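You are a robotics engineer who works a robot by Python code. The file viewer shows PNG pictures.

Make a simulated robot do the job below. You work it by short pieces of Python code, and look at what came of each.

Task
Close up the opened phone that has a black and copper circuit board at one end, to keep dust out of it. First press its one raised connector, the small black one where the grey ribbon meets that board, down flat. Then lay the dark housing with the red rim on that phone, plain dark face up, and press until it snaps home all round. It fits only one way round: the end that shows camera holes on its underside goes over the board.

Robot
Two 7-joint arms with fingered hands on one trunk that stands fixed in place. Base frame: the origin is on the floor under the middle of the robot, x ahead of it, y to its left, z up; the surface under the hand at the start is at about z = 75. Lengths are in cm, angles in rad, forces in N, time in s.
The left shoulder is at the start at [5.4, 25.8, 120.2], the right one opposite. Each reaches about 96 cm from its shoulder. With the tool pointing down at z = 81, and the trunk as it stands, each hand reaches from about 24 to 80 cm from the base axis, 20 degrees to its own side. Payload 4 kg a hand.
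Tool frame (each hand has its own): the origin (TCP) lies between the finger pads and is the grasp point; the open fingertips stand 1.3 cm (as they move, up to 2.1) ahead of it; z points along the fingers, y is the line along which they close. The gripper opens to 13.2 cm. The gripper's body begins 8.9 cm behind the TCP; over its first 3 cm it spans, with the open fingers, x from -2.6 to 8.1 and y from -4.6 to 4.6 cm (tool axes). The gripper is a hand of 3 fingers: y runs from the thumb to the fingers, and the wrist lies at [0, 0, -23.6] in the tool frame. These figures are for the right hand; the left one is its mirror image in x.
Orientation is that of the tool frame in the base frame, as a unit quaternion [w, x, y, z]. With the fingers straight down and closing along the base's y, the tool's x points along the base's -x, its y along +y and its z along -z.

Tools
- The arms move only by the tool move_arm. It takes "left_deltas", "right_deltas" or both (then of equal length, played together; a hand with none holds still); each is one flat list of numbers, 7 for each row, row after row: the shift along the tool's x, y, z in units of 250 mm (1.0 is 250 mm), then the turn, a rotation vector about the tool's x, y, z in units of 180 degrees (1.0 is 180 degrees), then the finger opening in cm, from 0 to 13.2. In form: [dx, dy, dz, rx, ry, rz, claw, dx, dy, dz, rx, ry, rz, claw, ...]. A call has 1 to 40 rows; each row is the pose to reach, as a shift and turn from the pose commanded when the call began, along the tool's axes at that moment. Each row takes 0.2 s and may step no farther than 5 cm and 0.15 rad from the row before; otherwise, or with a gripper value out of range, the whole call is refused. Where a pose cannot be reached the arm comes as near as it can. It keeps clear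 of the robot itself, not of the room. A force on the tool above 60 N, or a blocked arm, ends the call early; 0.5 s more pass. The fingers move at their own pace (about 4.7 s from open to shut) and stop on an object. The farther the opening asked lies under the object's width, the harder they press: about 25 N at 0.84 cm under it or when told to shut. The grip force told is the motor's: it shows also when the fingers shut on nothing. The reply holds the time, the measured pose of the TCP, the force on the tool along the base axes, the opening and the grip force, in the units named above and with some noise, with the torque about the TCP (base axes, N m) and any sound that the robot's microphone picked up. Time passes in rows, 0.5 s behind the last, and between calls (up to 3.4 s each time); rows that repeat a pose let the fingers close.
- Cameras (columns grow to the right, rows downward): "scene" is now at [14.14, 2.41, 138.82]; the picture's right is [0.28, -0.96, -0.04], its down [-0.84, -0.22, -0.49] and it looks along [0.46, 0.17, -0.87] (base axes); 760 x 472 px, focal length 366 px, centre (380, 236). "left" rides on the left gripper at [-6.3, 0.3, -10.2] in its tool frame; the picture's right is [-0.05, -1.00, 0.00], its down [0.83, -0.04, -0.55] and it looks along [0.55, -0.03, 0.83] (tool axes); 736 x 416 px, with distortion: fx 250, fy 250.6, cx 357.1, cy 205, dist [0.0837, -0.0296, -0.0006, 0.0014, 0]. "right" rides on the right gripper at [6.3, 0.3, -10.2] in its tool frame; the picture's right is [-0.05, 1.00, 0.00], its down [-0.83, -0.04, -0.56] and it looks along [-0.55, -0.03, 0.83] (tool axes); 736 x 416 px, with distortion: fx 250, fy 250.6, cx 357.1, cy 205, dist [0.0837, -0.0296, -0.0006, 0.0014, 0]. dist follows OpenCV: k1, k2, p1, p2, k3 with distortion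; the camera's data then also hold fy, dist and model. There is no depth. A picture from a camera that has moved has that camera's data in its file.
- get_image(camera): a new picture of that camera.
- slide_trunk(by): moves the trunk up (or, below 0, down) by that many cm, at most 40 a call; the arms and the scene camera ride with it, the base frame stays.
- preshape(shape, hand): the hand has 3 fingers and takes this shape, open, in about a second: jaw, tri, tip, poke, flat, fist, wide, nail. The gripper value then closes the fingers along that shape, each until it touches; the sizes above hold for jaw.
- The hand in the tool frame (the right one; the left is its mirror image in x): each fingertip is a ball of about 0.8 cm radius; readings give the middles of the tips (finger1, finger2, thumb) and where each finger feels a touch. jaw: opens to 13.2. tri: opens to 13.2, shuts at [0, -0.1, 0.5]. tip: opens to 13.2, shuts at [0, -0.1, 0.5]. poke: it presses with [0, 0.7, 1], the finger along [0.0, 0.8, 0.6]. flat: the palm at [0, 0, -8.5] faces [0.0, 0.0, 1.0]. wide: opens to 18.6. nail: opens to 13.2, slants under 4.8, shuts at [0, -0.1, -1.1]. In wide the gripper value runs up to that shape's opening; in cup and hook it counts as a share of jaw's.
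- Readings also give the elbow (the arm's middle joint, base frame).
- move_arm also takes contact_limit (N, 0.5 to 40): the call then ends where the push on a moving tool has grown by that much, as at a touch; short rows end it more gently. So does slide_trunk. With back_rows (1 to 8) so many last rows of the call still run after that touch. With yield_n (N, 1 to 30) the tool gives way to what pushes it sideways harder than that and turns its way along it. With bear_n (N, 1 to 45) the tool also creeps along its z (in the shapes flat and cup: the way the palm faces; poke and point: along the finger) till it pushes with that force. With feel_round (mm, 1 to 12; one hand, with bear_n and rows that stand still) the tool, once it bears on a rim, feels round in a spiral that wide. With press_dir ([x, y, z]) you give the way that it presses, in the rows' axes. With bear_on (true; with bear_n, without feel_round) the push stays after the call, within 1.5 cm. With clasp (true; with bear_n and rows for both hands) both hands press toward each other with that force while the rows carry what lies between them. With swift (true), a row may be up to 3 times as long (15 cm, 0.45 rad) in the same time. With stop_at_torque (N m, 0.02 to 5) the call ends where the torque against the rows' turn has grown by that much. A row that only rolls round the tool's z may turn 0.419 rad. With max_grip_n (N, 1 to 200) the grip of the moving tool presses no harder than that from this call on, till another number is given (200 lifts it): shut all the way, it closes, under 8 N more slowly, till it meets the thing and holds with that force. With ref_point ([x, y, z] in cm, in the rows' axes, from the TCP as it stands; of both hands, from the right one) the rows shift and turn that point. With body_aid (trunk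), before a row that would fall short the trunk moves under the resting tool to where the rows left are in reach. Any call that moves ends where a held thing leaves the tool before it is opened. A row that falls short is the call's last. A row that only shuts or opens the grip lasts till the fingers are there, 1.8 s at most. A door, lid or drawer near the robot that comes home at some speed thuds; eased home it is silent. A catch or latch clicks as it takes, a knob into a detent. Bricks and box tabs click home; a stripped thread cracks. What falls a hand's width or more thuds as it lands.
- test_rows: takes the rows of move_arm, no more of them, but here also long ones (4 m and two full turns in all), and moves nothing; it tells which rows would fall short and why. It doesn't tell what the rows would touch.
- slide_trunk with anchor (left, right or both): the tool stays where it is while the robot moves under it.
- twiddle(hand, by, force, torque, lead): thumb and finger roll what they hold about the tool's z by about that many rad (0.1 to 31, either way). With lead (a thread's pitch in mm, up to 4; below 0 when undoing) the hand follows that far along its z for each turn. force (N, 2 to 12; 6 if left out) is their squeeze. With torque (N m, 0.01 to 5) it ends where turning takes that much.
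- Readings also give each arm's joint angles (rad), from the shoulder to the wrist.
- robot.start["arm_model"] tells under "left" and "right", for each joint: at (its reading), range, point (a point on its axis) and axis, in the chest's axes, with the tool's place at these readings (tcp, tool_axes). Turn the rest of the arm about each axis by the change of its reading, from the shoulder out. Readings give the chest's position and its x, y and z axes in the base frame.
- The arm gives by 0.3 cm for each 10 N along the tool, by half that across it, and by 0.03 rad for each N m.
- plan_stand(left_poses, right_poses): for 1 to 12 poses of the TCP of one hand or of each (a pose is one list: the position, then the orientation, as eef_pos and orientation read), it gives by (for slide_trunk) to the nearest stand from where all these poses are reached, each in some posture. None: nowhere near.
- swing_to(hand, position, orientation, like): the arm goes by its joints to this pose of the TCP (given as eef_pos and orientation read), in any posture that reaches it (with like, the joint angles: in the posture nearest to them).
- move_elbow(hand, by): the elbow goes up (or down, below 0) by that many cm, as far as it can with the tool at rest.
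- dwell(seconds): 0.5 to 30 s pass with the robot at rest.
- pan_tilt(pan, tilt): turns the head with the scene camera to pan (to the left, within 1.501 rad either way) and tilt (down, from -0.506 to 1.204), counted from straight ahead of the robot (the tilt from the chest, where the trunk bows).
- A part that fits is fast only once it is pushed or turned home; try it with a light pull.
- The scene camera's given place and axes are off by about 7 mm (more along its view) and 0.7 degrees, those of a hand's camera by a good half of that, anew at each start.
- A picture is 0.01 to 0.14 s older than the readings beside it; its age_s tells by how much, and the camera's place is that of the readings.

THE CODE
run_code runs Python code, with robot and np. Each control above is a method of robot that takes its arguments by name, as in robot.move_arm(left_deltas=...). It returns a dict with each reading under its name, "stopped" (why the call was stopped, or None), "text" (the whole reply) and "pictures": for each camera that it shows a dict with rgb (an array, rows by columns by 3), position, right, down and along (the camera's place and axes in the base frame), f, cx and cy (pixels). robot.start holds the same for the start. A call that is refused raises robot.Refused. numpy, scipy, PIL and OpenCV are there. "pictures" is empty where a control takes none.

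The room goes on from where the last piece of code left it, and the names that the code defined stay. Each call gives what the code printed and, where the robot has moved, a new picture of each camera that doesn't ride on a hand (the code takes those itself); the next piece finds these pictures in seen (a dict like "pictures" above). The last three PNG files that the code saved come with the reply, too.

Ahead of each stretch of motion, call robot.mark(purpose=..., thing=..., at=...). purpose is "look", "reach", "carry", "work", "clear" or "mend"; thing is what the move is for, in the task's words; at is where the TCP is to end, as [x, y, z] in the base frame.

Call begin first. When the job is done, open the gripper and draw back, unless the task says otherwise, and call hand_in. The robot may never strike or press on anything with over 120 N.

Request:
begin()

```text
The code runs in /workdir/runs/start0.
t: 0.0
left_eef_pos: [46.76, 42.14, 93.67]
left_orientation: [-0.001, 0.001, 1.0, -0.001]
left_contact_force: [-1.2, 0.4, 0.1]
left_wrist_torque: [0.0, 0.01, 0.02]
left_grip_width: 13.18
left_gripper_force: 0.1
left_shape: jaw
left_fingertips: [[-1.19, 7.41, 0.5], [1.28, 7.34, 0.6], [-0.06, -7.48, 0.4]]
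left_joint angles: [0.799, 1.358, -0.623, 1.824, -1.721, 1.662, -1.196]
left_elbow: [12.83, 58.79, 114.8]
right_eef_pos: [62.88, -9.72, 95.91]
right_orientation: [0.0, 0.0, 1.0, -0.001]
right_contact_force: [0.6, 0.2, 0.0]
right_wrist_torque: [-0.02, 0.02, -0.01]
right_grip_width: 13.19
right_gripper_force: 0.0
right_shape: jaw
right_fingertips: [[1.16, 7.39, 0.43], [-1.27, 7.41, 0.49], [0.05, -7.45, 0.41]]
right_joint angles: [1.304, 0.37, -1.054, 1.569, 1.171, -1.906, -0.539]
right_elbow: [36.36, -35.44, 108.76]
trunk travel left (down, up): [-23.4, 22.8]
chest position: [2.02, 0.15, 120.59]
chest axes: [[0.9905, 0.0002, -0.1373], [-0.0004, 1.0, -0.0015], [0.1373, 0.0016, 0.9905]]
head pan, tilt: [0.283, 0.929]
at 0 s; pictures: scene
```

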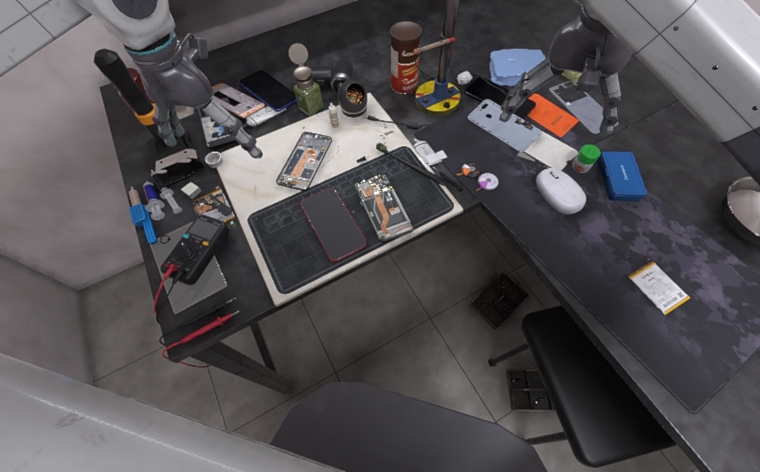

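```python
import numpy as np, cv2, json
from PIL import Image
print(robot.start.keys())
print({k:v for k,v in robot.start.items() if k not in ('pictures','text')})
def getp(c):
    r=robot.get_image(camera=c)
    return r['pictures'][c]
P={c:getp(c) for c in ['scene','left','right']}
for c in P:
    print(c,{k:v for k,v in P[c].items() if k!='rgb'})
def crop(p,box,s,name):
    im=Image.fromarray(np.asarray(p['rgb']).astype(np.uint8)).crop(box)
    im=im.resize((int(im.width*s),int(im.height*s)),Image.BICUBIC); im.save(name)
crop(P['scene'],(260,120,470,300),5,'s.png')
crop(P['left'],(0,0,736,416),1.6,'l.png')
crop(P['right'],(0,0,736,416),1.6,'r.png')
```

```text
dict_keys(['stopped', 'text', 't', 'left_eef_pos', 'left_orientation', 'left_contact_force', 'left_wrist_torque', 'left_grip_width', 'left_gripper_force', 'left_shape', 'left_fingertips', 'left_joint angles', 'left_elbow', 'right_eef_pos', 'right_orientation', 'right_contact_force', 'right_wrist_torque', 'right_grip_width', 'right_gripper_force', 'right_shape', 'right_fingertips', 'right_joint angles', 'right_elbow', 'trunk travel left (down, up)', 'chest position', 'chest axes', 'head pan, tilt', 'pictures', 'arm_model'])
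{'stopped': None, 't': 0.0, 'left_eef_pos': [46.76, 42.14, 93.67], 'left_orientation': [-0.001, 0.001, 1.0, -0.001], 'left_contact_force': [-1.2, 0.4, 0.1], 'left_wrist_torque': [0.0, 0.01, 0.02], 'left_grip_width': 13.18, 'left_gripper_force': 0.1, 'left_shape': 'jaw', 'left_fingertips': [[-1.19, 7.41, 0.5], [1.28, 7.34, 0.6], [-0.06, -7.48, 0.4]], 'left_joint angles': [0.799, 1.358, -0.623, 1.824, -1.721, 1.662, -1.196], 'left_elbow': [12.83, 58.79, 114.8], 'right_eef_pos': [62.88, -9.72, 95.91], 'right_orientation': [0.0, 0.0, 1.0, -0.001], 'right_contact_force': [0.6, 0.2, 0.0], 'right_wrist_torque': [-0.02, 0.02, -0.01], 'right_grip_width': 13.19, 'right_gripper_force': 0.0, 'right_shape': 'jaw', 'right_fingertips': [[1.16, 7.39, 0.43], [-1.27, 7.41, 0.49], [0.05, -7.45, 0.41]], 'right_joint angles': [1.304, 0.37, -1.054, 1.569, 1.171, -1.906, -0.539], 'right_elbow': [36.36, -35.44, 108.76], 'trunk travel left (down, up)': [-23.4, 22.8], 'chest position': [2.02, 0.15, 120.59], 'chest axes': [[0.9905, 0.0002, -0.1373], [-0.0004, 1.0, -0.0015], [0.1373, 0.0016, 0.9905]], 'head pan, tilt': [0.283, 0.929], 'arm_model': {'left': {'at': [0.80023, 1.35769, -0.62343, 1.82387, -1.72072, 1.66155, -1.19642], 'range': [[-1.15192, 2.96706], [-0.40143, 2.56563], [-2.56563, 2.56563], [0.03491, 2.51327], [-2.86234, 2.86234], [-2.00713, 2.00713], [-3.00197, 3.00197]], 'point': [[3.51, 18.28, 0.07], [3.5, 25.64, 0.08], [5.05, 35.6, -1.4], [11.74, 58.45, -4.26], [23.76, 56.99, -1.94], [44.32, 41.7, 3.26], [45.09, 41.71, -2.18]], 'axis': [[0.0002, -1.0, -0.0015], [0.6937, -0.0009, 0.7203], [-0.1521, -0.9776, 0.1452], [0.1665, -0.1702, -0.9712], [-0.9051, 0.3645, -0.2191], [0.362, 0.9307, 0.0528], [-0.1402, -0.0016, 0.9901]], 'slides': [False, False, False, False, False, False, False],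 'tcp': [47.63, 41.74, -20.14], 'tool_axes': [[-0.9901, 0.0001, -0.1402], [-0.0001, 1.0, 0.0016], [0.1402, 0.0016, -0.9901]]}, 'right': {'at': [1.30359, 0.36984, -1.05488, 1.56923, 1.17199, -1.90677, -0.53913], 'range': [[-1.15192, 2.96706], [-0.40143, 2.56563], [-2.56563, 2.56563], [0.03491, 2.51327], [-2.86234, 2.86234], [-2.00713, 2.00713], [-3.00197, 3.00197]], 'point': [[3.51, -18.65, 0.02], [3.52, -26.0, 0.0], [12.69, -29.68, -2.47], [35.46, -35.7, -7.01], [43.45, -27.19, -3.06], [59.96, -10.02, 7.73], [60.73, -10.01, 2.28]], 'axis': [[0.0002, -1.0, -0.0015], [-0.2602, 0.0014, -0.9656], [0.9004, -0.3609, -0.2431], [0.0542, -0.4614, 0.8856], [0.4332, 0.8099, 0.3954], [0.8501, -0.5129, 0.1193], [0.1399, 0.0016, -0.9902]], 'slides': [False, False, False, False, False, False, False], 'tcp': [63.27, -9.99, -15.67], 'tool_axes': [[-0.9902, -0.0006, -0.1399], [-0.0008, 1.0, 0.0015], [0.1399, 0.0016, -0.9902]]}}}
scene {'position': array([ 14.14,   2.41, 138.82]), 'right': array([ 0.2763, -0.9604, -0.0368]), 'down': array([-0.8443, -0.2242, -0.4867]), 'along': array([ 0.4592,  0.1655, -0.8728]), 'f': 366.4, 'cx': 380.0, 'cy': 236.0, 'age_s': 0.079}
left {'position': array([ 52.96,  42.45, 103.95]), 'right': array([ 0.0514, -0.9986,  0.0015]), 'down': array([-0.8303, -0.0419,  0.5557]), 'along': array([-0.5549, -0.0298, -0.8314]), 'f': 250.0, 'cx': 357.1, 'cy': 205.0, 'fy': 250.6, 'dist': array([ 0.0837, -0.0296, -0.0006,  0.0014,  0.    ]), 'model': 'radial', 'age_s': 0.106}
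right {'position': array([ 56.46,  -9.4 , 106.43]), 'right': array([ 5.130e-02,  9.987e-01, -7.000e-04]), 'down': array([ 0.8312, -0.0423,  0.5543]), 'along': array([ 0.5535, -0.029 , -0.8323]), 'f': 250.0, 'cx': 357.1, 'cy': 205.0, 'fy': 250.6, 'dist': array([ 0.0837, -0.0296, -0.0006,  0.0014,  0.    ]), 'model': 'radial', 'age_s': 0.095}
at 0 s; pictures: s.png, l.png, r.png
```

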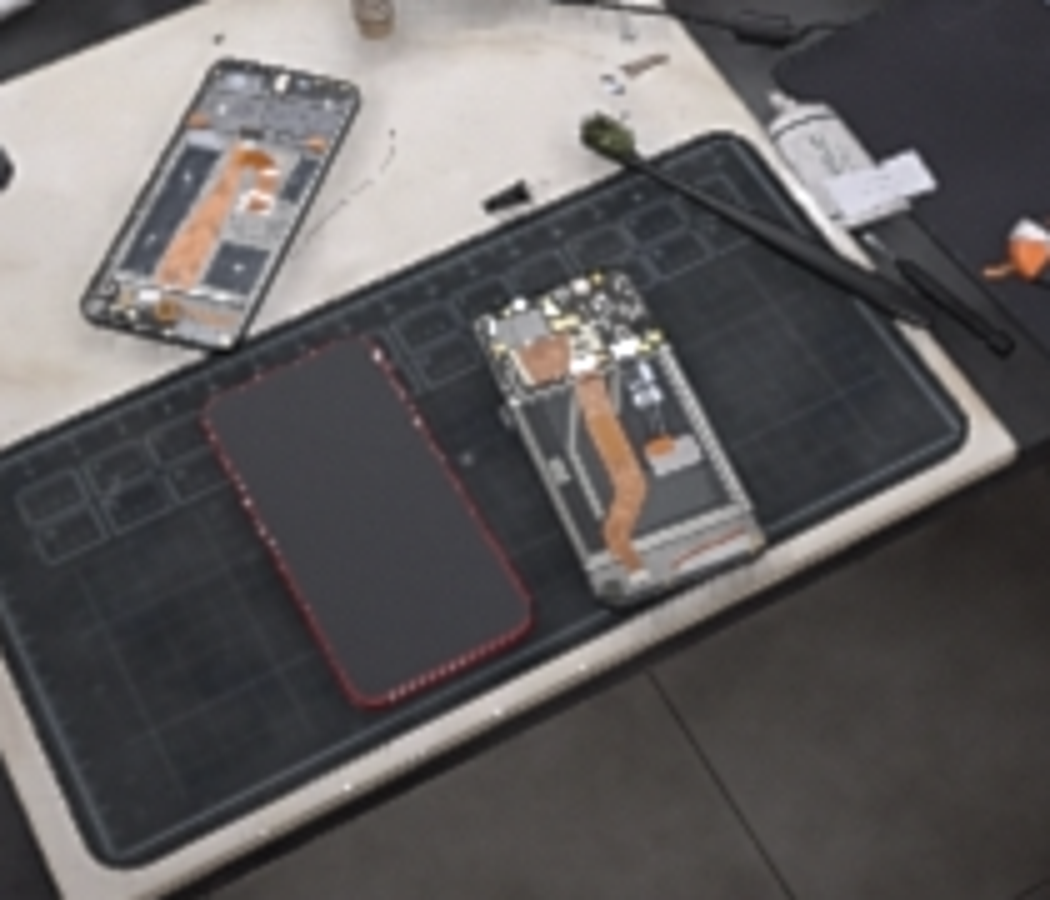

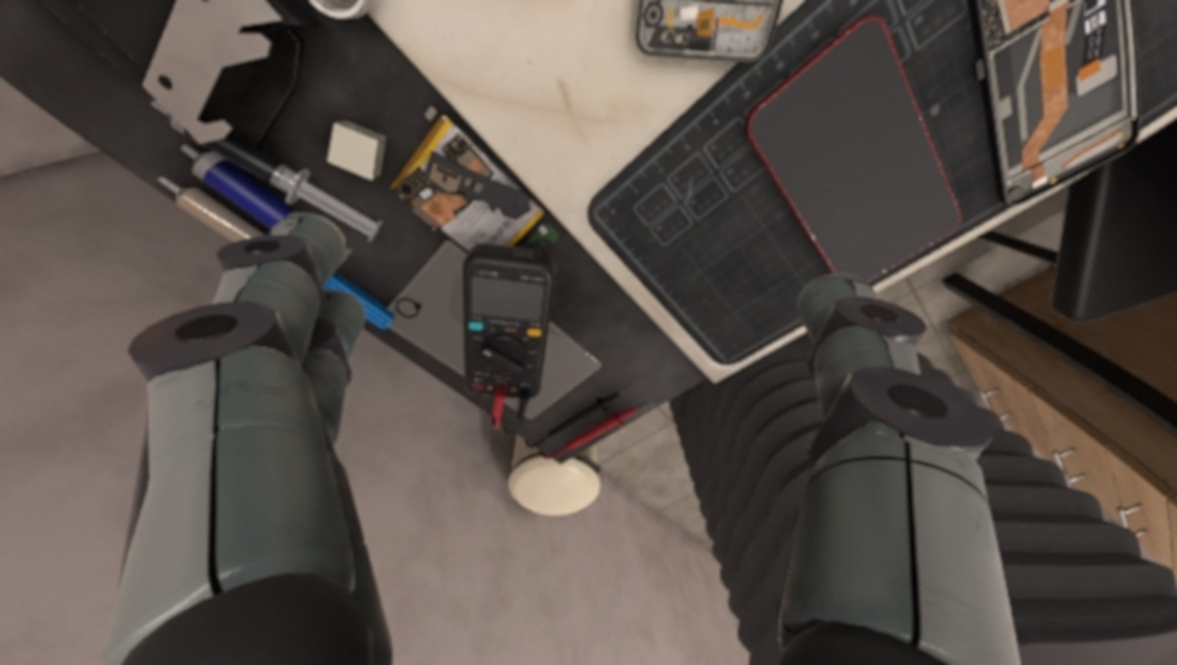

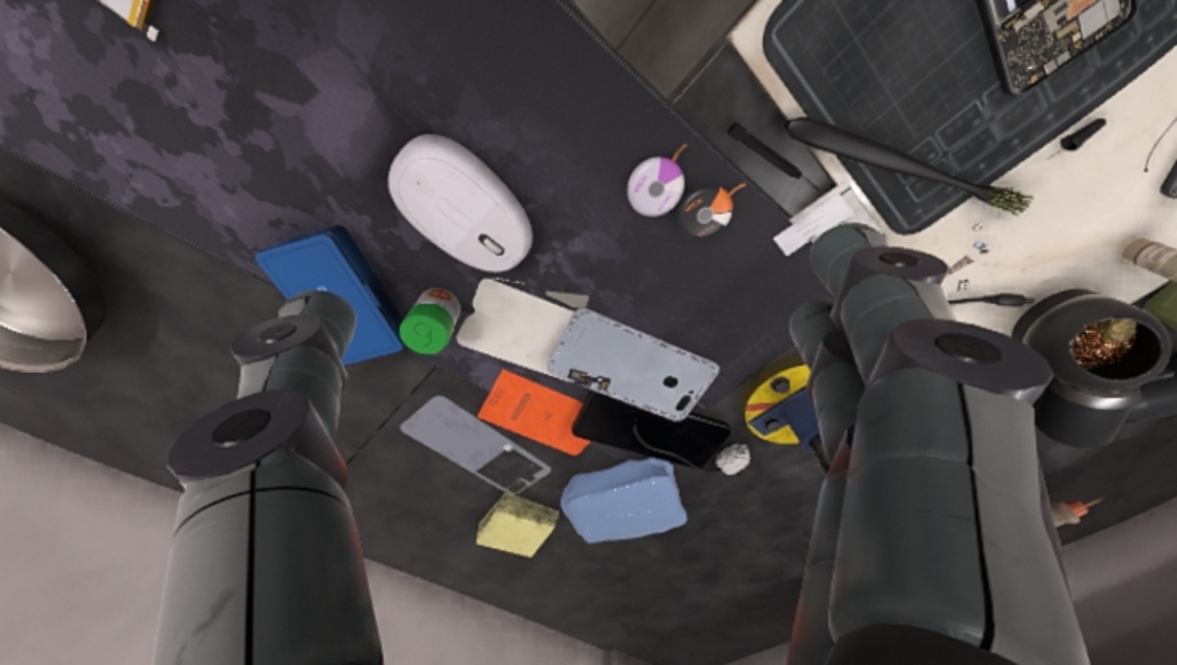

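```python
from scipy.spatial.transform import Rotation as Rot
np.set_printoptions(precision=3,suppress=True,linewidth=150)
def KD(p):
    K=np.array([[p['f'],0,p['cx']],[0,p.get('fy',p['f']),p['cy']],[0,0,1.]])
    D=np.array(p.get('dist',np.zeros(5)),float)
    return K,D
def RC(p): return np.array([p['right'],p['down'],p['along']],float)
def ray(p,uv):
    K,D=KD(p)
    n=cv2.undistortPointsIter(np.array([[uv]],float),K,D,None,None,(cv2.TERM_CRITERIA_COUNT|cv2.TERM_CRITERIA_EPS,100,1e-9))[0,0]
    d=RC(p).T@np.array([n[0],n[1],1]); return d/np.linalg.norm(d)
def onz(p,uv,z):
    d=ray(p,uv); o=np.array(p['position'],float); return o+d*(z-o[2])/d[2]
def proj(p,X):
    K,D=KD(p); X=np.atleast_2d(np.array(X,float))
    c=(X-np.array(p['position']))@RC(p).T
    uv,_=cv2.projectPoints(c,np.zeros(3),np.zeros(3),K,D); return uv[:,0]
def tri(obs):
    A=np.zeros((3,3));b=np.zeros(3)
    for p,uv in obs:
        d=ray(p,uv);M=np.eye(3)-np.outer(d,d);A+=M;b+=M@np.array(p['position'])
    X=np.linalg.solve(A,b)
    return X,[np.round(proj(p,X)[0]-uv,1) for p,uv in obs]
S=lambda x,y:(260+x/5-.5,120+y/5-.5)
P0=P
for nm,pts in dict(housing=[(200,395),(372,330),(545,628),(358,715)],phone=[(470,320),(625,262),(770,545),(605,612)]).items():
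    for z in (76,77):
        print(nm,z,[onz(P['scene'],S(*q),z)[:2] for q in pts])
print(tri([(P['scene'],S(200,395)),(P['left'],(742/1.6,120/1.6))]))
print(tri([(P['scene'],S(372,330)),(P['left'],(880/1.6,8/1.6))]))
print(tri([(P['scene'],S(545,628)),(P['left'],(967/1.6,222/1.6))]))
print(tri([(P['scene'],S(625,262)),(P['right'],(1008/1.6,100/1.6))]))
print(tri([(P['scene'],S(470,320)),(P['right'],(1140/1.6,18/1.6))]))
def avg(c,n=6):
    ps=[getp(c) for i in range(n)]
    p=dict(ps[-1]); p['rgb']=np.mean([np.asarray(q['rgb'],float) for q in ps],0)
    for k in ('position','right','down','along'): p[k]=np.mean([q[k] for q in ps],0)
    return p
A0={c:avg(c) for c in P}
crop(A0['scene'],(345,165,425,250),11,'s.png')
crop(A0['left'],(450,0,736,200),4,'l.png')
crop(A0['right'],(590,0,736,90),7,'r.png')
```

```text
housing 76 [array([51.521, 33.203]), array([56.549, 27.287]), array([44.675, 15.921]), array([39.27, 21.71])]
housing 77 [array([50.926, 32.713]), array([55.874, 26.891]), array([44.189, 15.706]), array([38.87 , 21.403])]
phone 76 [array([58.107, 23.372]), array([62.787, 17.788]), array([50.528,  8.377]), array([45.952, 13.864])]
phone 77 [array([57.407, 23.039]), array([62.013, 17.543]), array([49.949,  8.282]), array([45.446, 13.682])]
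(array([50.331, 32.417, 77.776]), [array([-0.6,  0.4]), array([ 1.5, -1.4])])
(array([55.439, 26.845, 77.307]), [array([-0.7,  0.8]), array([ 2.9, -2.8])])
(array([44.453, 15.714, 76.694]), [array([ 0.5, -0.5]), array([-1.5,  0.8])])
(array([60.909, 17.005, 77.748]), [array([1. , 2.2]), array([4.1, 3.6])])
(array([56.681, 22.624, 77.653]), [array([0.5, 1.2]), array([2.2, 2.1])])
at 0 s; pictures: s.png, l.png, r.png
```

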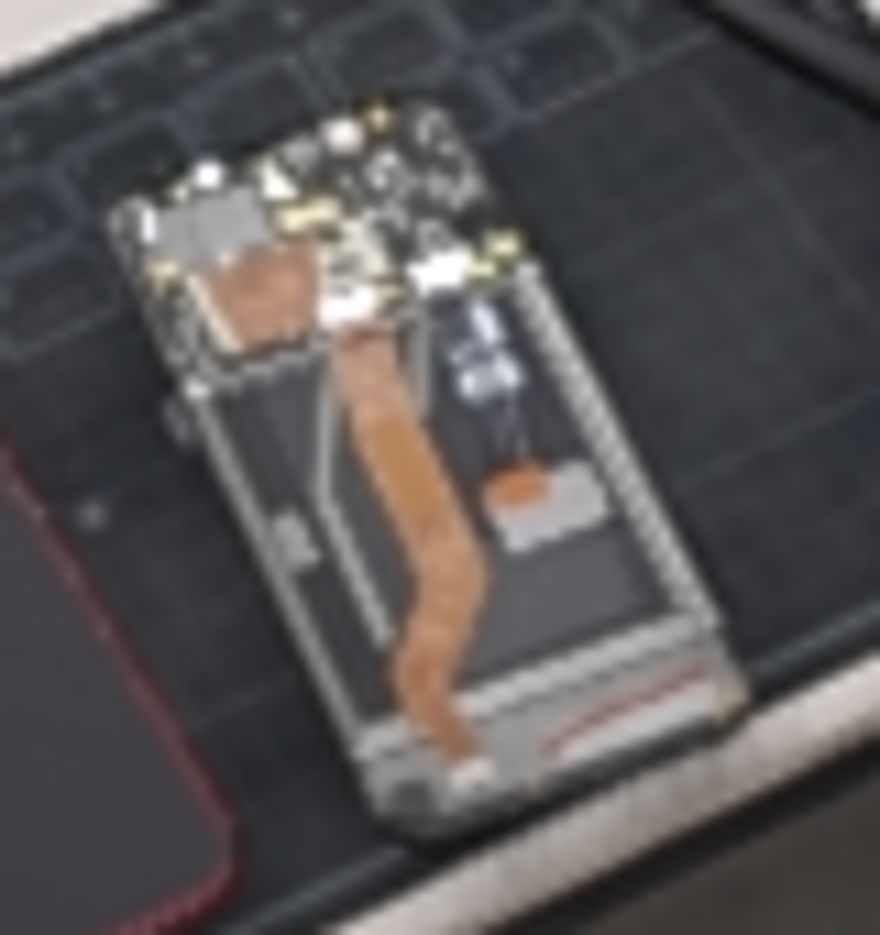

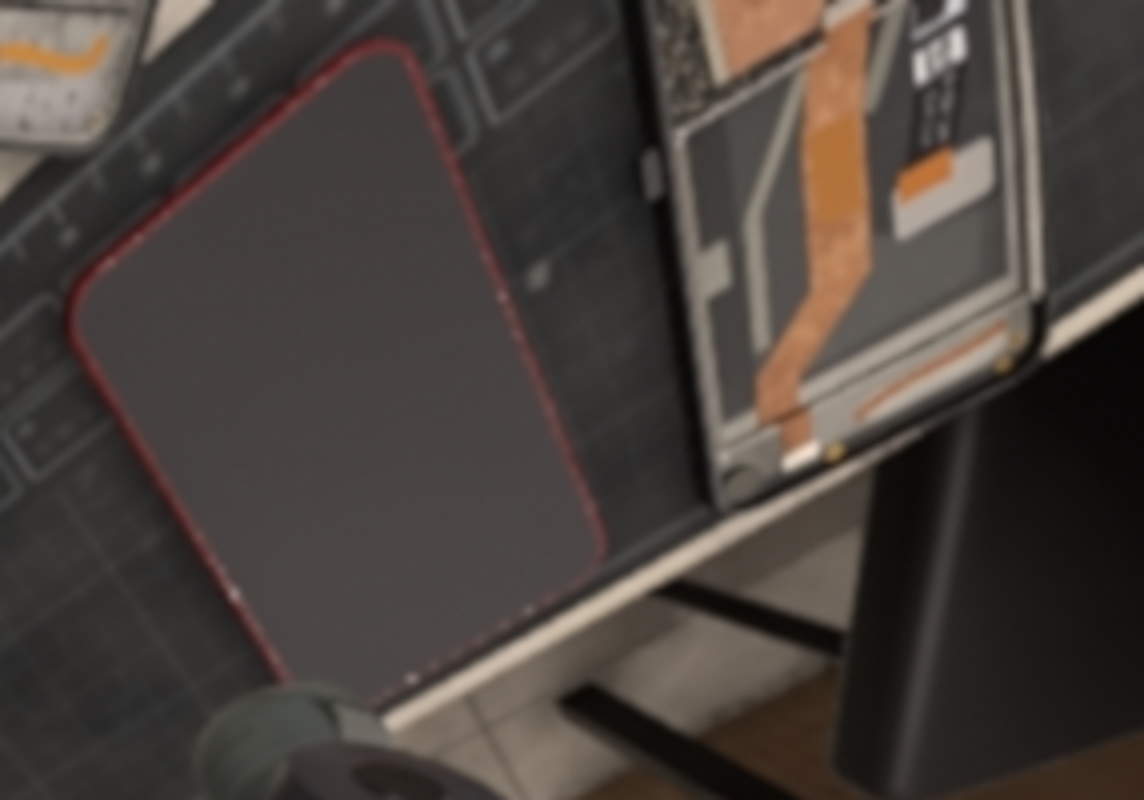

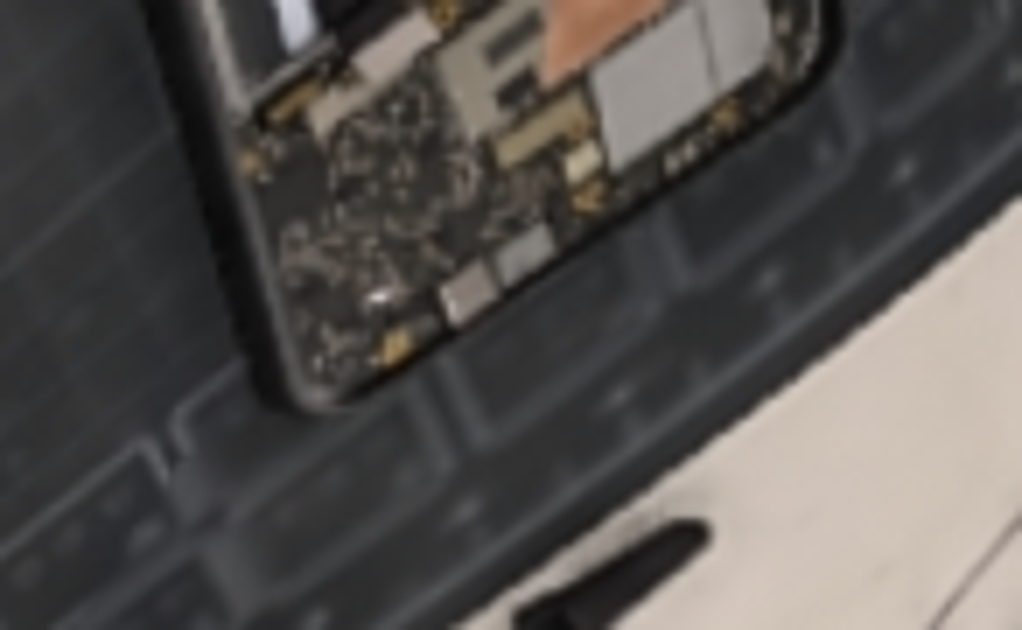

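```python
def q2R(q): return Rot.from_quat([q[1],q[2],q[3],q[0]]).as_matrix()
def R2q(R):
    q=Rot.from_matrix(R).as_quat(); return [q[3],q[0],q[1],q[2]]
R0=np.diag([-1.,1,-1])
def Rz(d): return Rot.from_euler('z',d,degrees=True).as_matrix()
def Rax(a,d): a=np.array(a,float); return Rot.from_rotvec(a/np.linalg.norm(a)*np.radians(d)).as_matrix()
def down(yaw): return Rz(yaw)@R0
last=robot.start
def pose(h,r=None):
    r=r or last
    return np.array(r[h+'_eef_pos'],float),q2R(r[h+'_orientation'])
def rows(base,poses):
    p0,Rb=base; out=[]
    for p,R,g in poses:
        out+=list(Rb.T@(np.array(p)-p0)/25)+list(Rot.from_matrix(Rb.T@R).as_rotvec()/np.pi)+[float(g)]
    return [float(x) for x in out]
def test(h,poses):
    r=robot.test_rows(**{h+'_deltas':rows(pose(h),poses)}); print(h,r['text']); return r
for h in ('left','right'):
    for s in (1,-1):
        print('flip dir',s)
        r=test(h,[((56,17,86),down(38),10),((56,17,78),down(38),10),((47.5,24.2,84),down(43),10),((47.5,24.2,77.5),down(43),10),((51,19,86),down(43),10),((53,16,86),down(38+90*s),10),((53.5,15.5,84),down(38+179*s),10),((53.5,15.5,78),down(38+180*s),10)])
print(r.keys())
print(robot.get_image(camera='right').keys())
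for n,uv in dict(pole=(438,97),can=(404,88),bottle=(334,124),jar=(310,108),ball=(352,108)).items(): print(n,onz(P['scene'],uv,76))
```

```text
flip dir 1
left left hand would fall short: row 7, 8 (row 7: joint 7 at its end (1 is at the shoulder); short by 0.1 cm and 0.175 rad; another posture of the arm reaches the last pose; with body_aid the robot looks for a place from which the rows are in reach)
left fingertips at the last pose, as now bent (base frame): [[57.1, 8.8, 77.7], [59.0, 10.2, 77.7], [48.8, 21.2, 77.8]]
flip dir -1
left left hand would fall short: row 7, 8 (row 7: joint 7 at its end (1 is at the shoulder); short by 0.2 cm and 0.122 rad; another posture of the arm reaches the last pose; with body_aid the robot looks for a place from which the rows are in reach)
left fingertips at the last pose, as now bent (base frame): [[57.1, 8.8, 77.7], [59.0, 10.2, 77.7], [48.8, 21.2, 77.8]]
flip dir 1
right every row is in reach
right fingertips at the last pose, as now bent (base frame): [[58.8, 10.4, 77.8], [57.0, 8.9, 77.8], [48.7, 21.4, 78.0]]
flip dir -1
right every row is in reach
right fingertips at the last pose, as now bent (base frame): [[58.8, 10.4, 77.8], [57.0, 8.9, 77.8], [48.7, 21.4, 78.0]]
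dict_keys(['stopped', 'text', 'every row is in reach', 'right fingertips at the last pose, as now bent (base frame)', 'pictures'])
dict_keys(['stopped', 'text', 'taken', 'pictures'])
pole [88.66  11.329 76.   ]
can [89.894 20.29  76.   ]
bottle [73.745 33.375 76.   ]
jar [77.468 40.992 76.   ]
ball [79.928 30.879 76.   ]
at 0 s; pictures: scene
```

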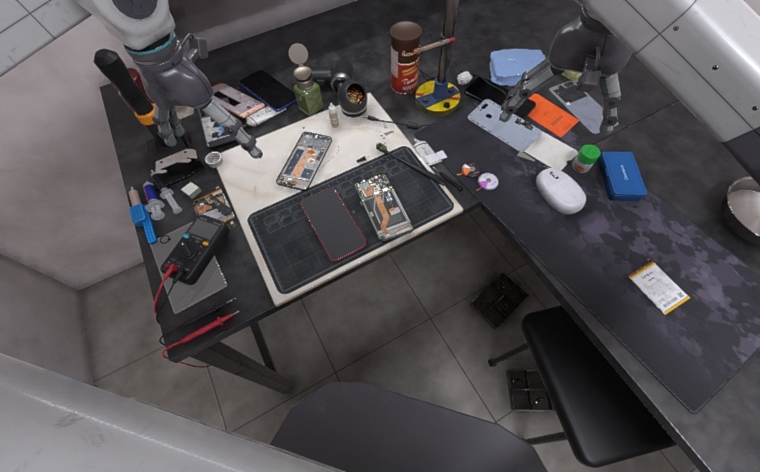

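```python
from scipy.spatial.transform import Slerp
print(A0['right']['position'],P['right']['position'])
cmd={'right':(np.array([62.88,-9.72,95.91]),down(0)),'left':pose('left')}
grip={'right':13.2,'left':13.2}
def ease(n):
    t=np.arange(1,n+1)/n; return t*t*(3-2*t)
def seg(a,b,n,g0,g1,e=True):
    s=ease(n) if e else np.arange(1,n+1)/n
    sl=Slerp([0,1],Rot.from_matrix([a[1],b[1]]))
    return [(np.array(a[0])+(np.array(b[0])-a[0])*t,sl(t).as_matrix(),g1) for t in s]
LOG=[]
def show(r,h='right'):
    print('t',r['t'],'stopped',r['stopped'])
    for k in ('eef_pos','orientation','contact_force','wrist_torque','grip_width','gripper_force','fingertips','joint angles'): print(' ',k,r.get(h+'_'+k))
    known=set(robot.start.keys())
    for k in r:
        if k not in known: print('  *',k,r[k])
def play(h,poses,quiet=False,**kw):
    global last
    r=robot.move_arm(**{h+'_deltas':rows(cmd[h],poses)},**kw); last=r; LOG.append(r)
    if r['stopped'] or 'bear_n' in kw: cmd[h]=pose(h,r)
    else: cmd[h]=(np.array(poses[-1][0],float),poses[-1][1])
    grip[h]=poses[-1][2]
    if not quiet: show(r,h)
    return r
def go(h,p,R,n,g=None,**kw):
    g=grip[h] if g is None else g
    return play(h,seg(cmd[h],(np.array(p,float),R),n,grip[h],g),**kw)
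robot.mark(purpose='reach',thing='raised black connector on the opened phone',at=[54.5,15.5,85])
r=robot.preshape(shape='poke',hand='right'); last=r; print(r['text'])
```

```text
[ 56.46  -9.4  106.43] [ 56.46  -9.4  106.43]
t: 1.6
left_eef_pos: [46.81, 42.11, 93.69]
left_orientation: [-0.001, 0.001, 1.0, -0.001]
left_contact_force: [0.0, -0.1, 0.4]
left_wrist_torque: [-0.01, 0.03, 0.01]
left_grip_width: 13.18
left_gripper_force: 0.0
left_shape: jaw
left_fingertips: [[-1.19, 7.41, 0.5], [1.28, 7.34, 0.6], [-0.06, -7.48, 0.4]]
left_joint angles: [0.801, 1.356, -0.623, 1.822, -1.721, 1.663, -1.197]
left_elbow: [12.85, 58.43, 114.49]
right_eef_pos: [62.85, -9.72, 95.91]
right_orientation: [0.0, 0.0, 1.0, -0.001]
right_contact_force: [-0.4, 0.2, -0.6]
right_wrist_torque: [0.01, 0.02, -0.02]
right_grip_width: 0.01
right_gripper_force: 0.1
right_shape: poke
right_fingertips: [[1.2, 1.46, -1.84], [-1.19, 1.57, -1.85], [-0.04, 2.54, -1.42]]
right_joint angles: [1.304, 0.368, -1.056, 1.569, 1.173, -1.908, -0.539]
right_elbow: [36.17, -35.34, 108.97]
trunk travel left (down, up): [-23.4, 22.8]
chest position: [2.02, 0.15, 120.59]
chest axes: [[0.9905, -0.0002, -0.1373], [0.0, 1.0, -0.0015], [0.1373, 0.0015, 0.9905]]
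head pan, tilt: [0.283, 0.929]
at 2 s; pictures: scene
```

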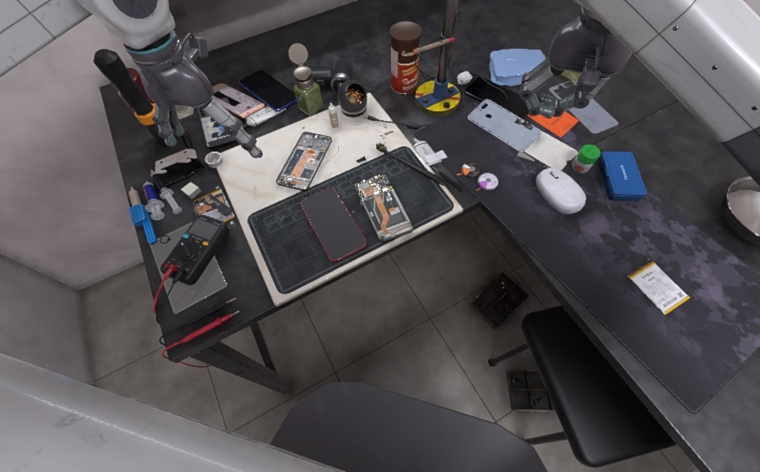

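```python
p=getp('right'); print({k:v for k,v in p.items() if k!='rgb'})
crop(p,(0,0,736,416),1.6,'r.png')
pp,RR=pose('right')
for t in ([0,.7,1],[-0.04,2.54,-1.42],[1.2,1.46,-1.84],[0,0,0]):
    print(t,proj(p,pp+RR@np.array(t))*1.6)
crop(getp('scene'),(480,0,680,160),5,'s.png')
```

```text
{'position': array([ 56.44,  -9.4 , 106.43]), 'right': array([ 0.051,  0.999, -0.002]), 'down': array([ 0.832, -0.042,  0.553]), 'along': array([ 0.553, -0.03 , -0.833]), 'f': 250.0, 'cx': 357.1, 'cy': 205.0, 'fy': 250.6, 'dist': array([ 0.084, -0.03 , -0.001,  0.001,  0.   ]), 'model': 'radial', 'age_s': 0.089}
[0, 0.7, 1] [[593.543 295.557]]
[-0.04, 2.54, -1.42] [[664.52  336.451]]
[1.2, 1.46, -1.84] [[628.07  307.256]]
[0, 0, 0] [[572.277 312.445]]
at 2 s; pictures: r.png, s.png
```

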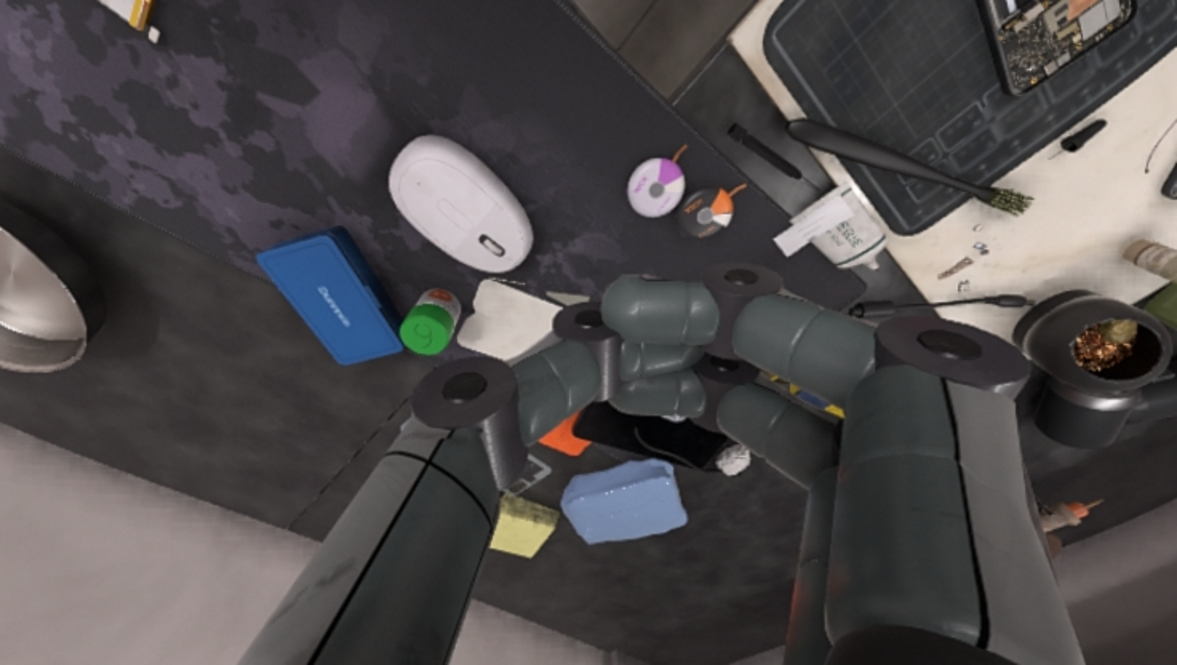

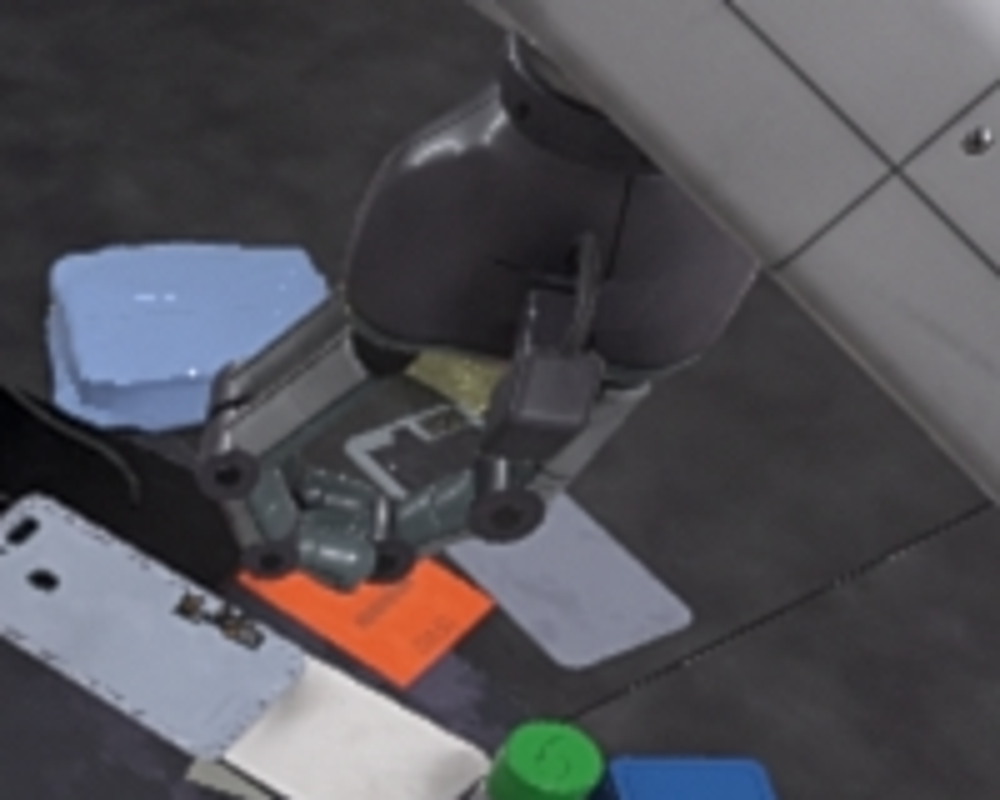

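```python
r=go('right',[55.5,16.0,86],down(38),11,g=13.2)
V1=avg('right',5); V1['tcp']=pose('right')
print({k:v for k,v in V1.items() if k!='rgb'})
crop(V1,(0,0,736,416),1.6,'r.png')
crop(V1,(250,0,470,220),5,'r2.png')
```

```text
t 4.3 stopped None
  eef_pos [55.49, 15.98, 86.08]
  orientation [0.0, -0.327, 0.945, -0.002]
  contact_force [0.2, -0.2, 0.2]
  wrist_torque [0.0, 0.02, 0.0]
  grip_width 0.01
  gripper_force 0.1
  fingertips [[1.21, 1.93, -2.24], [-1.21, 1.87, -2.23], [0.0, 2.87, -2.15]]
  joint angles [1.347, -0.141, -1.417, 1.218, 1.161, -1.634, -0.918]
  * right joints allow a turn about the tool's z of [4.014, -2.094]
{'position': array([50.23, 12.27, 96.3 ]), 'right': array([-0.577,  0.817, -0.004]), 'down': array([0.679, 0.483, 0.553]), 'along': array([ 0.454,  0.316, -0.833]), 'f': 250.0, 'cx': 357.1, 'cy': 205.0, 'fy': 250.6, 'dist': array([ 0.084, -0.03 , -0.001,  0.001,  0.   ]), 'model': 'radial', 'age_s': 0.079, 'tcp': (array([55.49, 15.98, 86.08]), array([[-0.786, -0.618,  0.001],
       [-0.618,  0.786, -0.004],
       [ 0.001, -0.004, -1.   ]]))}
at 4 s; pictures: scene, r.png, r2.png
```

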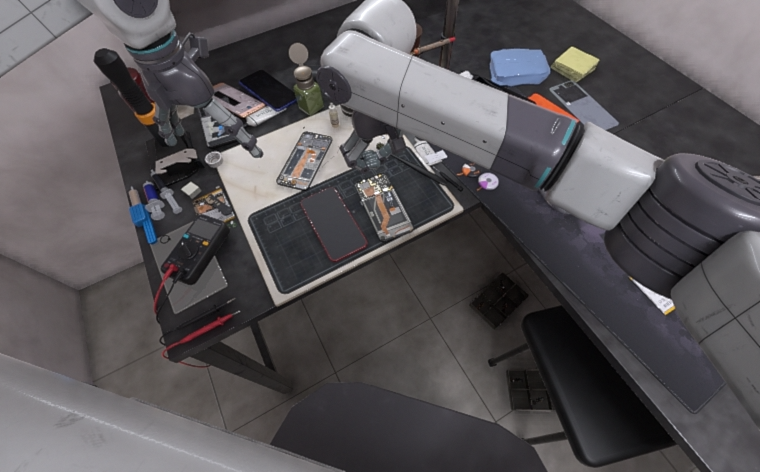

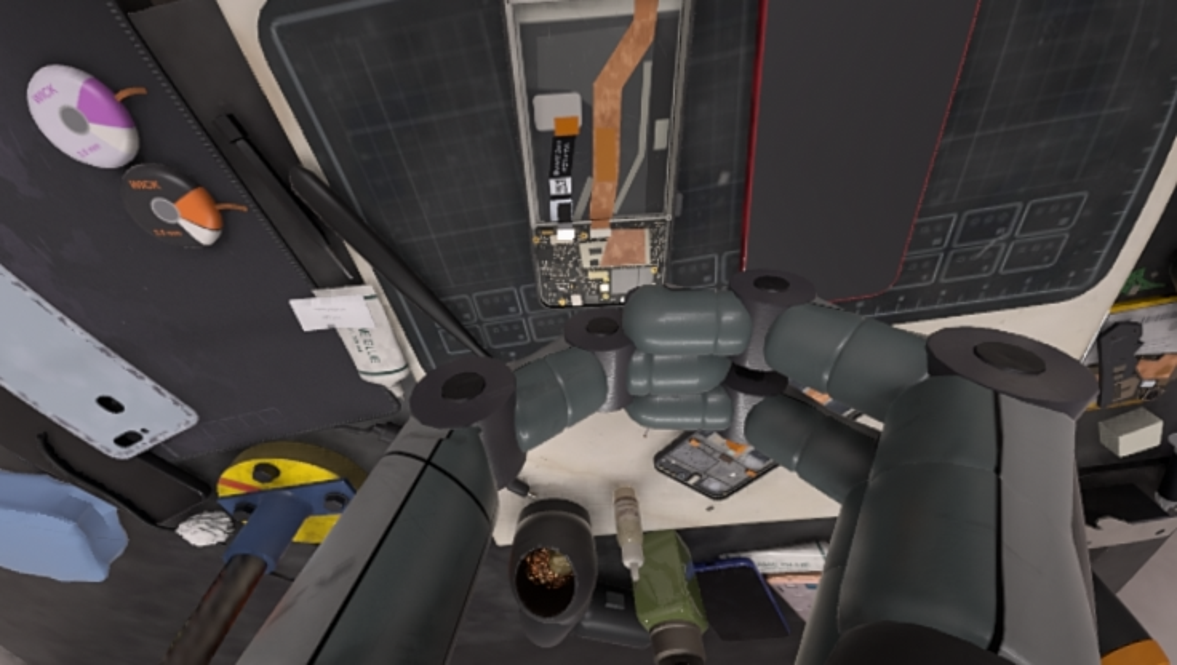

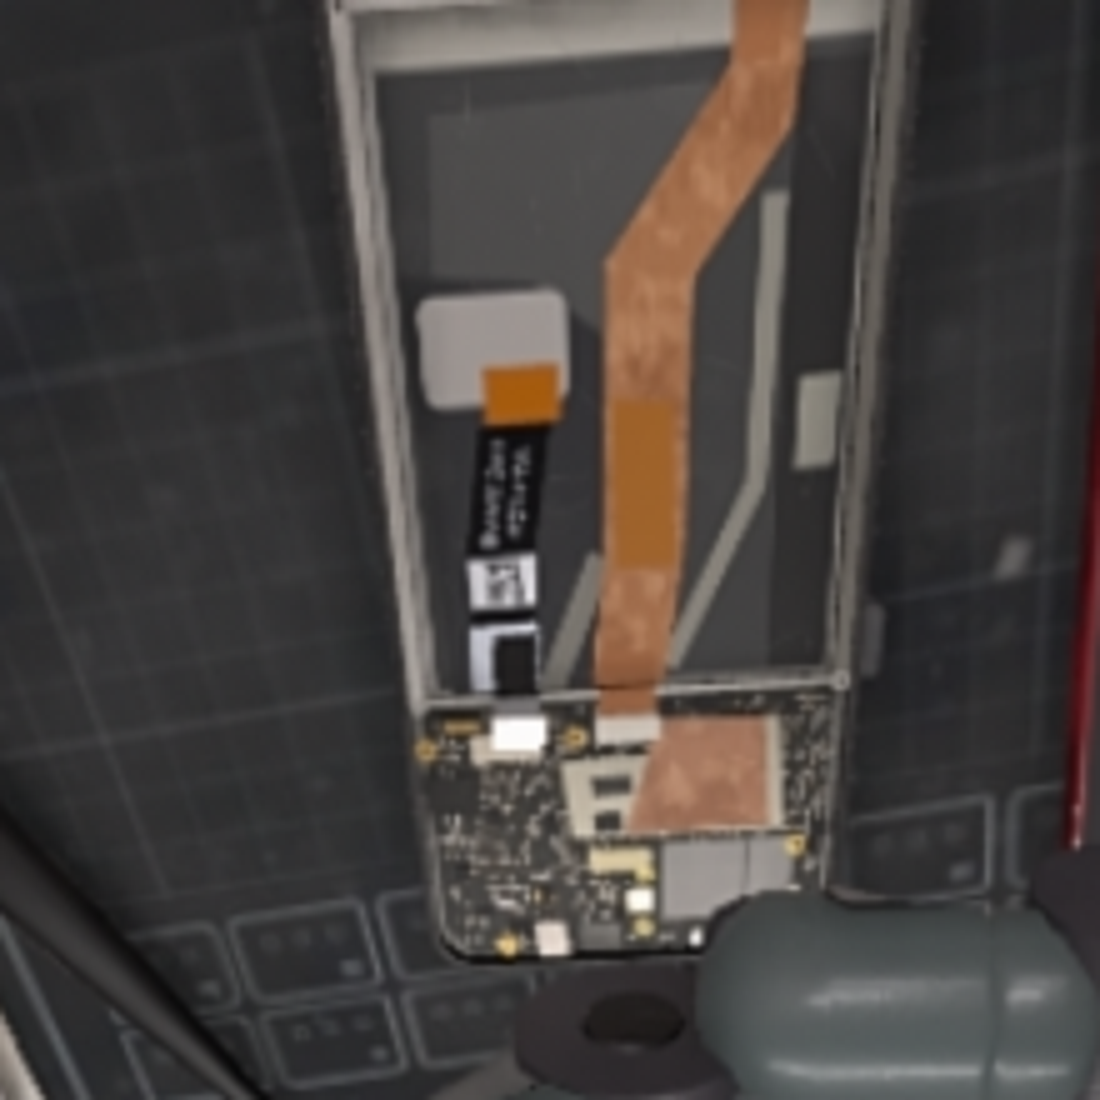

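```python
V1=avg('right',12); V1['tcp']=pose('right')
def crop2(p,box,s,name,gam=0.7):
    a=np.asarray(p['rgb'],float)[box[1]:box[3],box[0]:box[2]]
    a=cv2.resize(a,None,fx=s,fy=s,interpolation=cv2.INTER_LANCZOS4)
    a=255*(np.clip(a,0,255)/255)**gam
    Image.fromarray(a.astype(np.uint8)).save(name)
crop2(V1,(325,105,405,170),14,'r2.png')
crop2(A0['right'],(610,0,680,35),16,'r.png')
SC1=avg('scene',10)
crop2(SC1,(365,175,405,210),24,'s.png')
```

```text
at 4 s; pictures: r2.png, r.png, s.png
```

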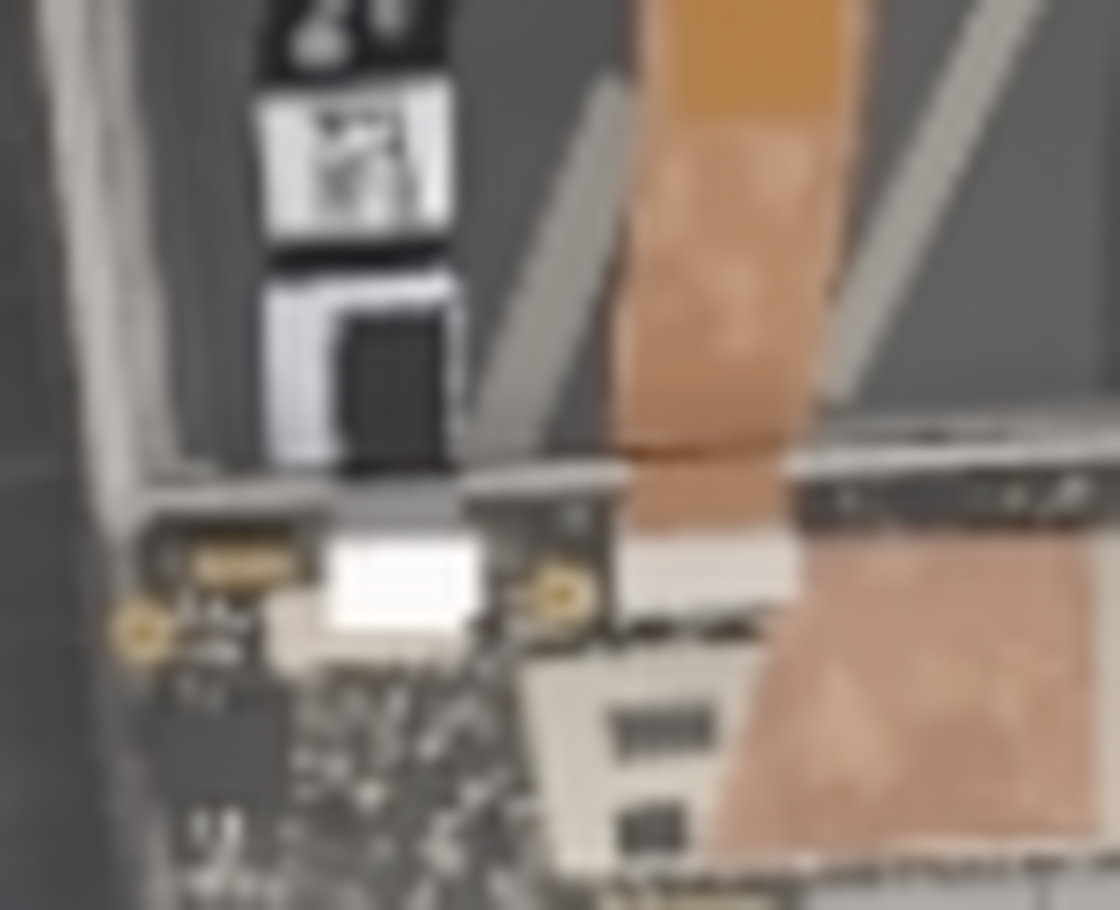

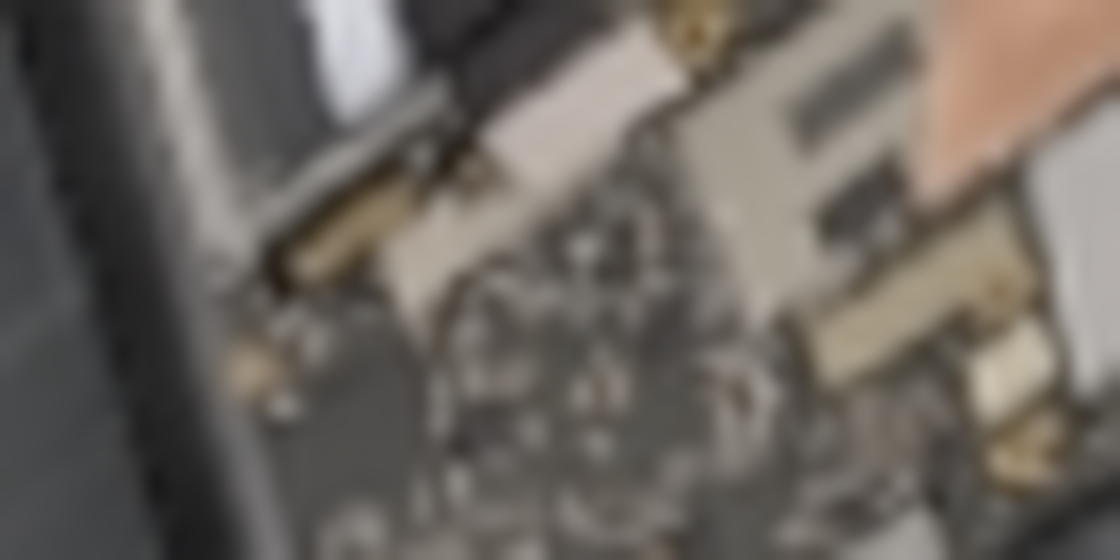

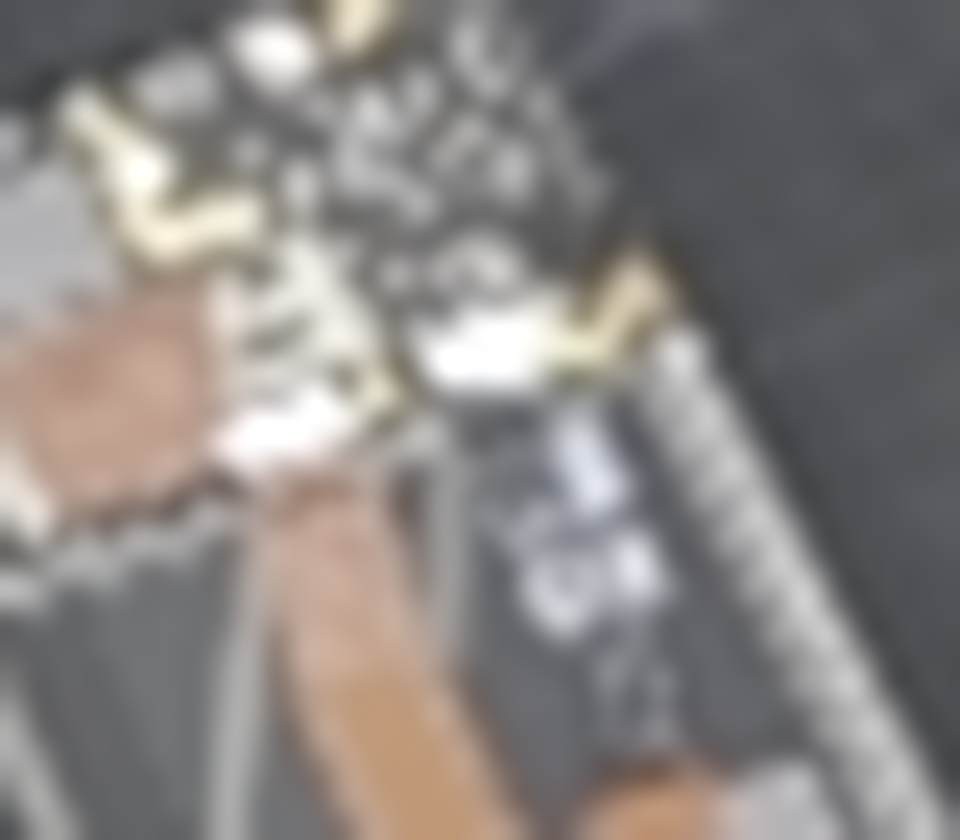

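```python
def C(box,s): return lambda x,y:(box[0]+(x+.5)/s-.5,box[1]+(y+.5)/s-.5)
a=C((325,105),14); b=C((610,0),16)
for n,u,v in [('screwL',(143,632),(255,372)),('screwR',(562,595),(693,33)),('chip1',(663,727),(853,90)),('chip2',(652,828),(860,205)),('cap',(402,585),(582,105))]:
    print(n,tri([(V1,a(*u)),(A0['right'],b(*v))]))
for z in (76.5,77,77.5): print(z,onz(V1,a(402,585),z),onz(V1,a(390,390),z))
```

```text
screwL (array([57.386, 15.028, 77.053]), [array([ 0.1, -0.4]), array([0.1, 0.3])])
screwR (array([55.875, 16.905, 76.853]), [array([ 0.1, -0.4]), array([0.1, 0.4])])
chip1 (array([56.148, 17.83 , 76.996]), [array([ 0. , -0.2]), array([0.1, 0.2])])
chip2 (array([56.696, 18.164, 76.986]), [array([ 0. , -0.2]), array([0.1, 0.2])])
cap (array([56.203, 16.023, 77.33 ]), [array([ 0.1, -0.5]), array([0.1, 0.4])])
76.5 [56.502 16.206 76.5  ] [55.61  15.504 76.5  ]
77 [56.343 16.106 77.   ] [55.474 15.422 77.   ]
77.5 [56.185 16.007 77.5  ] [55.338 15.341 77.5  ]
at 4 s; pictures: none, as the robot has not moved
```

```python
conn=np.array([56.22,16.04,77.33])
Rp=down(38)@Rax([1,0,0],-12)
tip=np.array([0,-5.7,1.0])
tgt=conn+[0,0,3.6]-Rp@tip
print(tgt)
robot.mark(purpose='reach',thing='raised black connector on the opened phone',at=list(map(float,tgt)))
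r=robot.preshape(shape='jaw',hand='right'); last=r; show(r)
if r['right_grip_width']>8:
    r=go('right',tgt,Rp,7,g=9.8)
V2=avg('right',8); V2['tcp']=pose('right')
crop(V2,(0,0,736,416),1.6,'r.png')
u=proj(V2,conn)[0]; print(u)
bx=(int(u[0])-60,int(u[1])-45,int(u[0])+60,int(u[1])+55); print(bx)
crop2(V2,bx,10,'r2.png')
```

```text
[52.915 20.27  83.093]
t 5.2 stopped None
  eef_pos [55.45, 15.97, 86.13]
  orientation [0.0, -0.326, 0.945, -0.003]
  contact_force [0.6, 0.0, 0.4]
  wrist_torque [-0.01, 0.0, -0.04]
  grip_width 13.2
  gripper_force 0.1
  fingertips [[1.17, 7.69, 0.51], [-1.22, 7.74, 0.52], [0.01, -7.52, 0.5]]
  joint angles [1.346, -0.14, -1.415, 1.223, 1.161, -1.635, -0.915]
t 7.8 stopped None
  eef_pos [52.65, 20.2, 83.44]
  orientation [-0.035, -0.326, 0.94, 0.099]
  contact_force [-1.3, 0.0, 1.2]
  wrist_torque [-0.03, 0.02, 0.03]
  grip_width 9.72
  gripper_force 0.0
  fingertips [[1.22, 5.71, 0.58], [-1.21, 5.7, 0.62], [0.09, -5.74, 0.46]]
  joint angles [1.272, -0.175, -1.368, 1.159, 1.239, -1.517, -0.963]
  * right joints allow a turn about the tool's z of [3.84, -1.92]
[256.316 165.259]
(196, 120, 316, 220)
at 8 s; pictures: scene, r.png, r2.png
```

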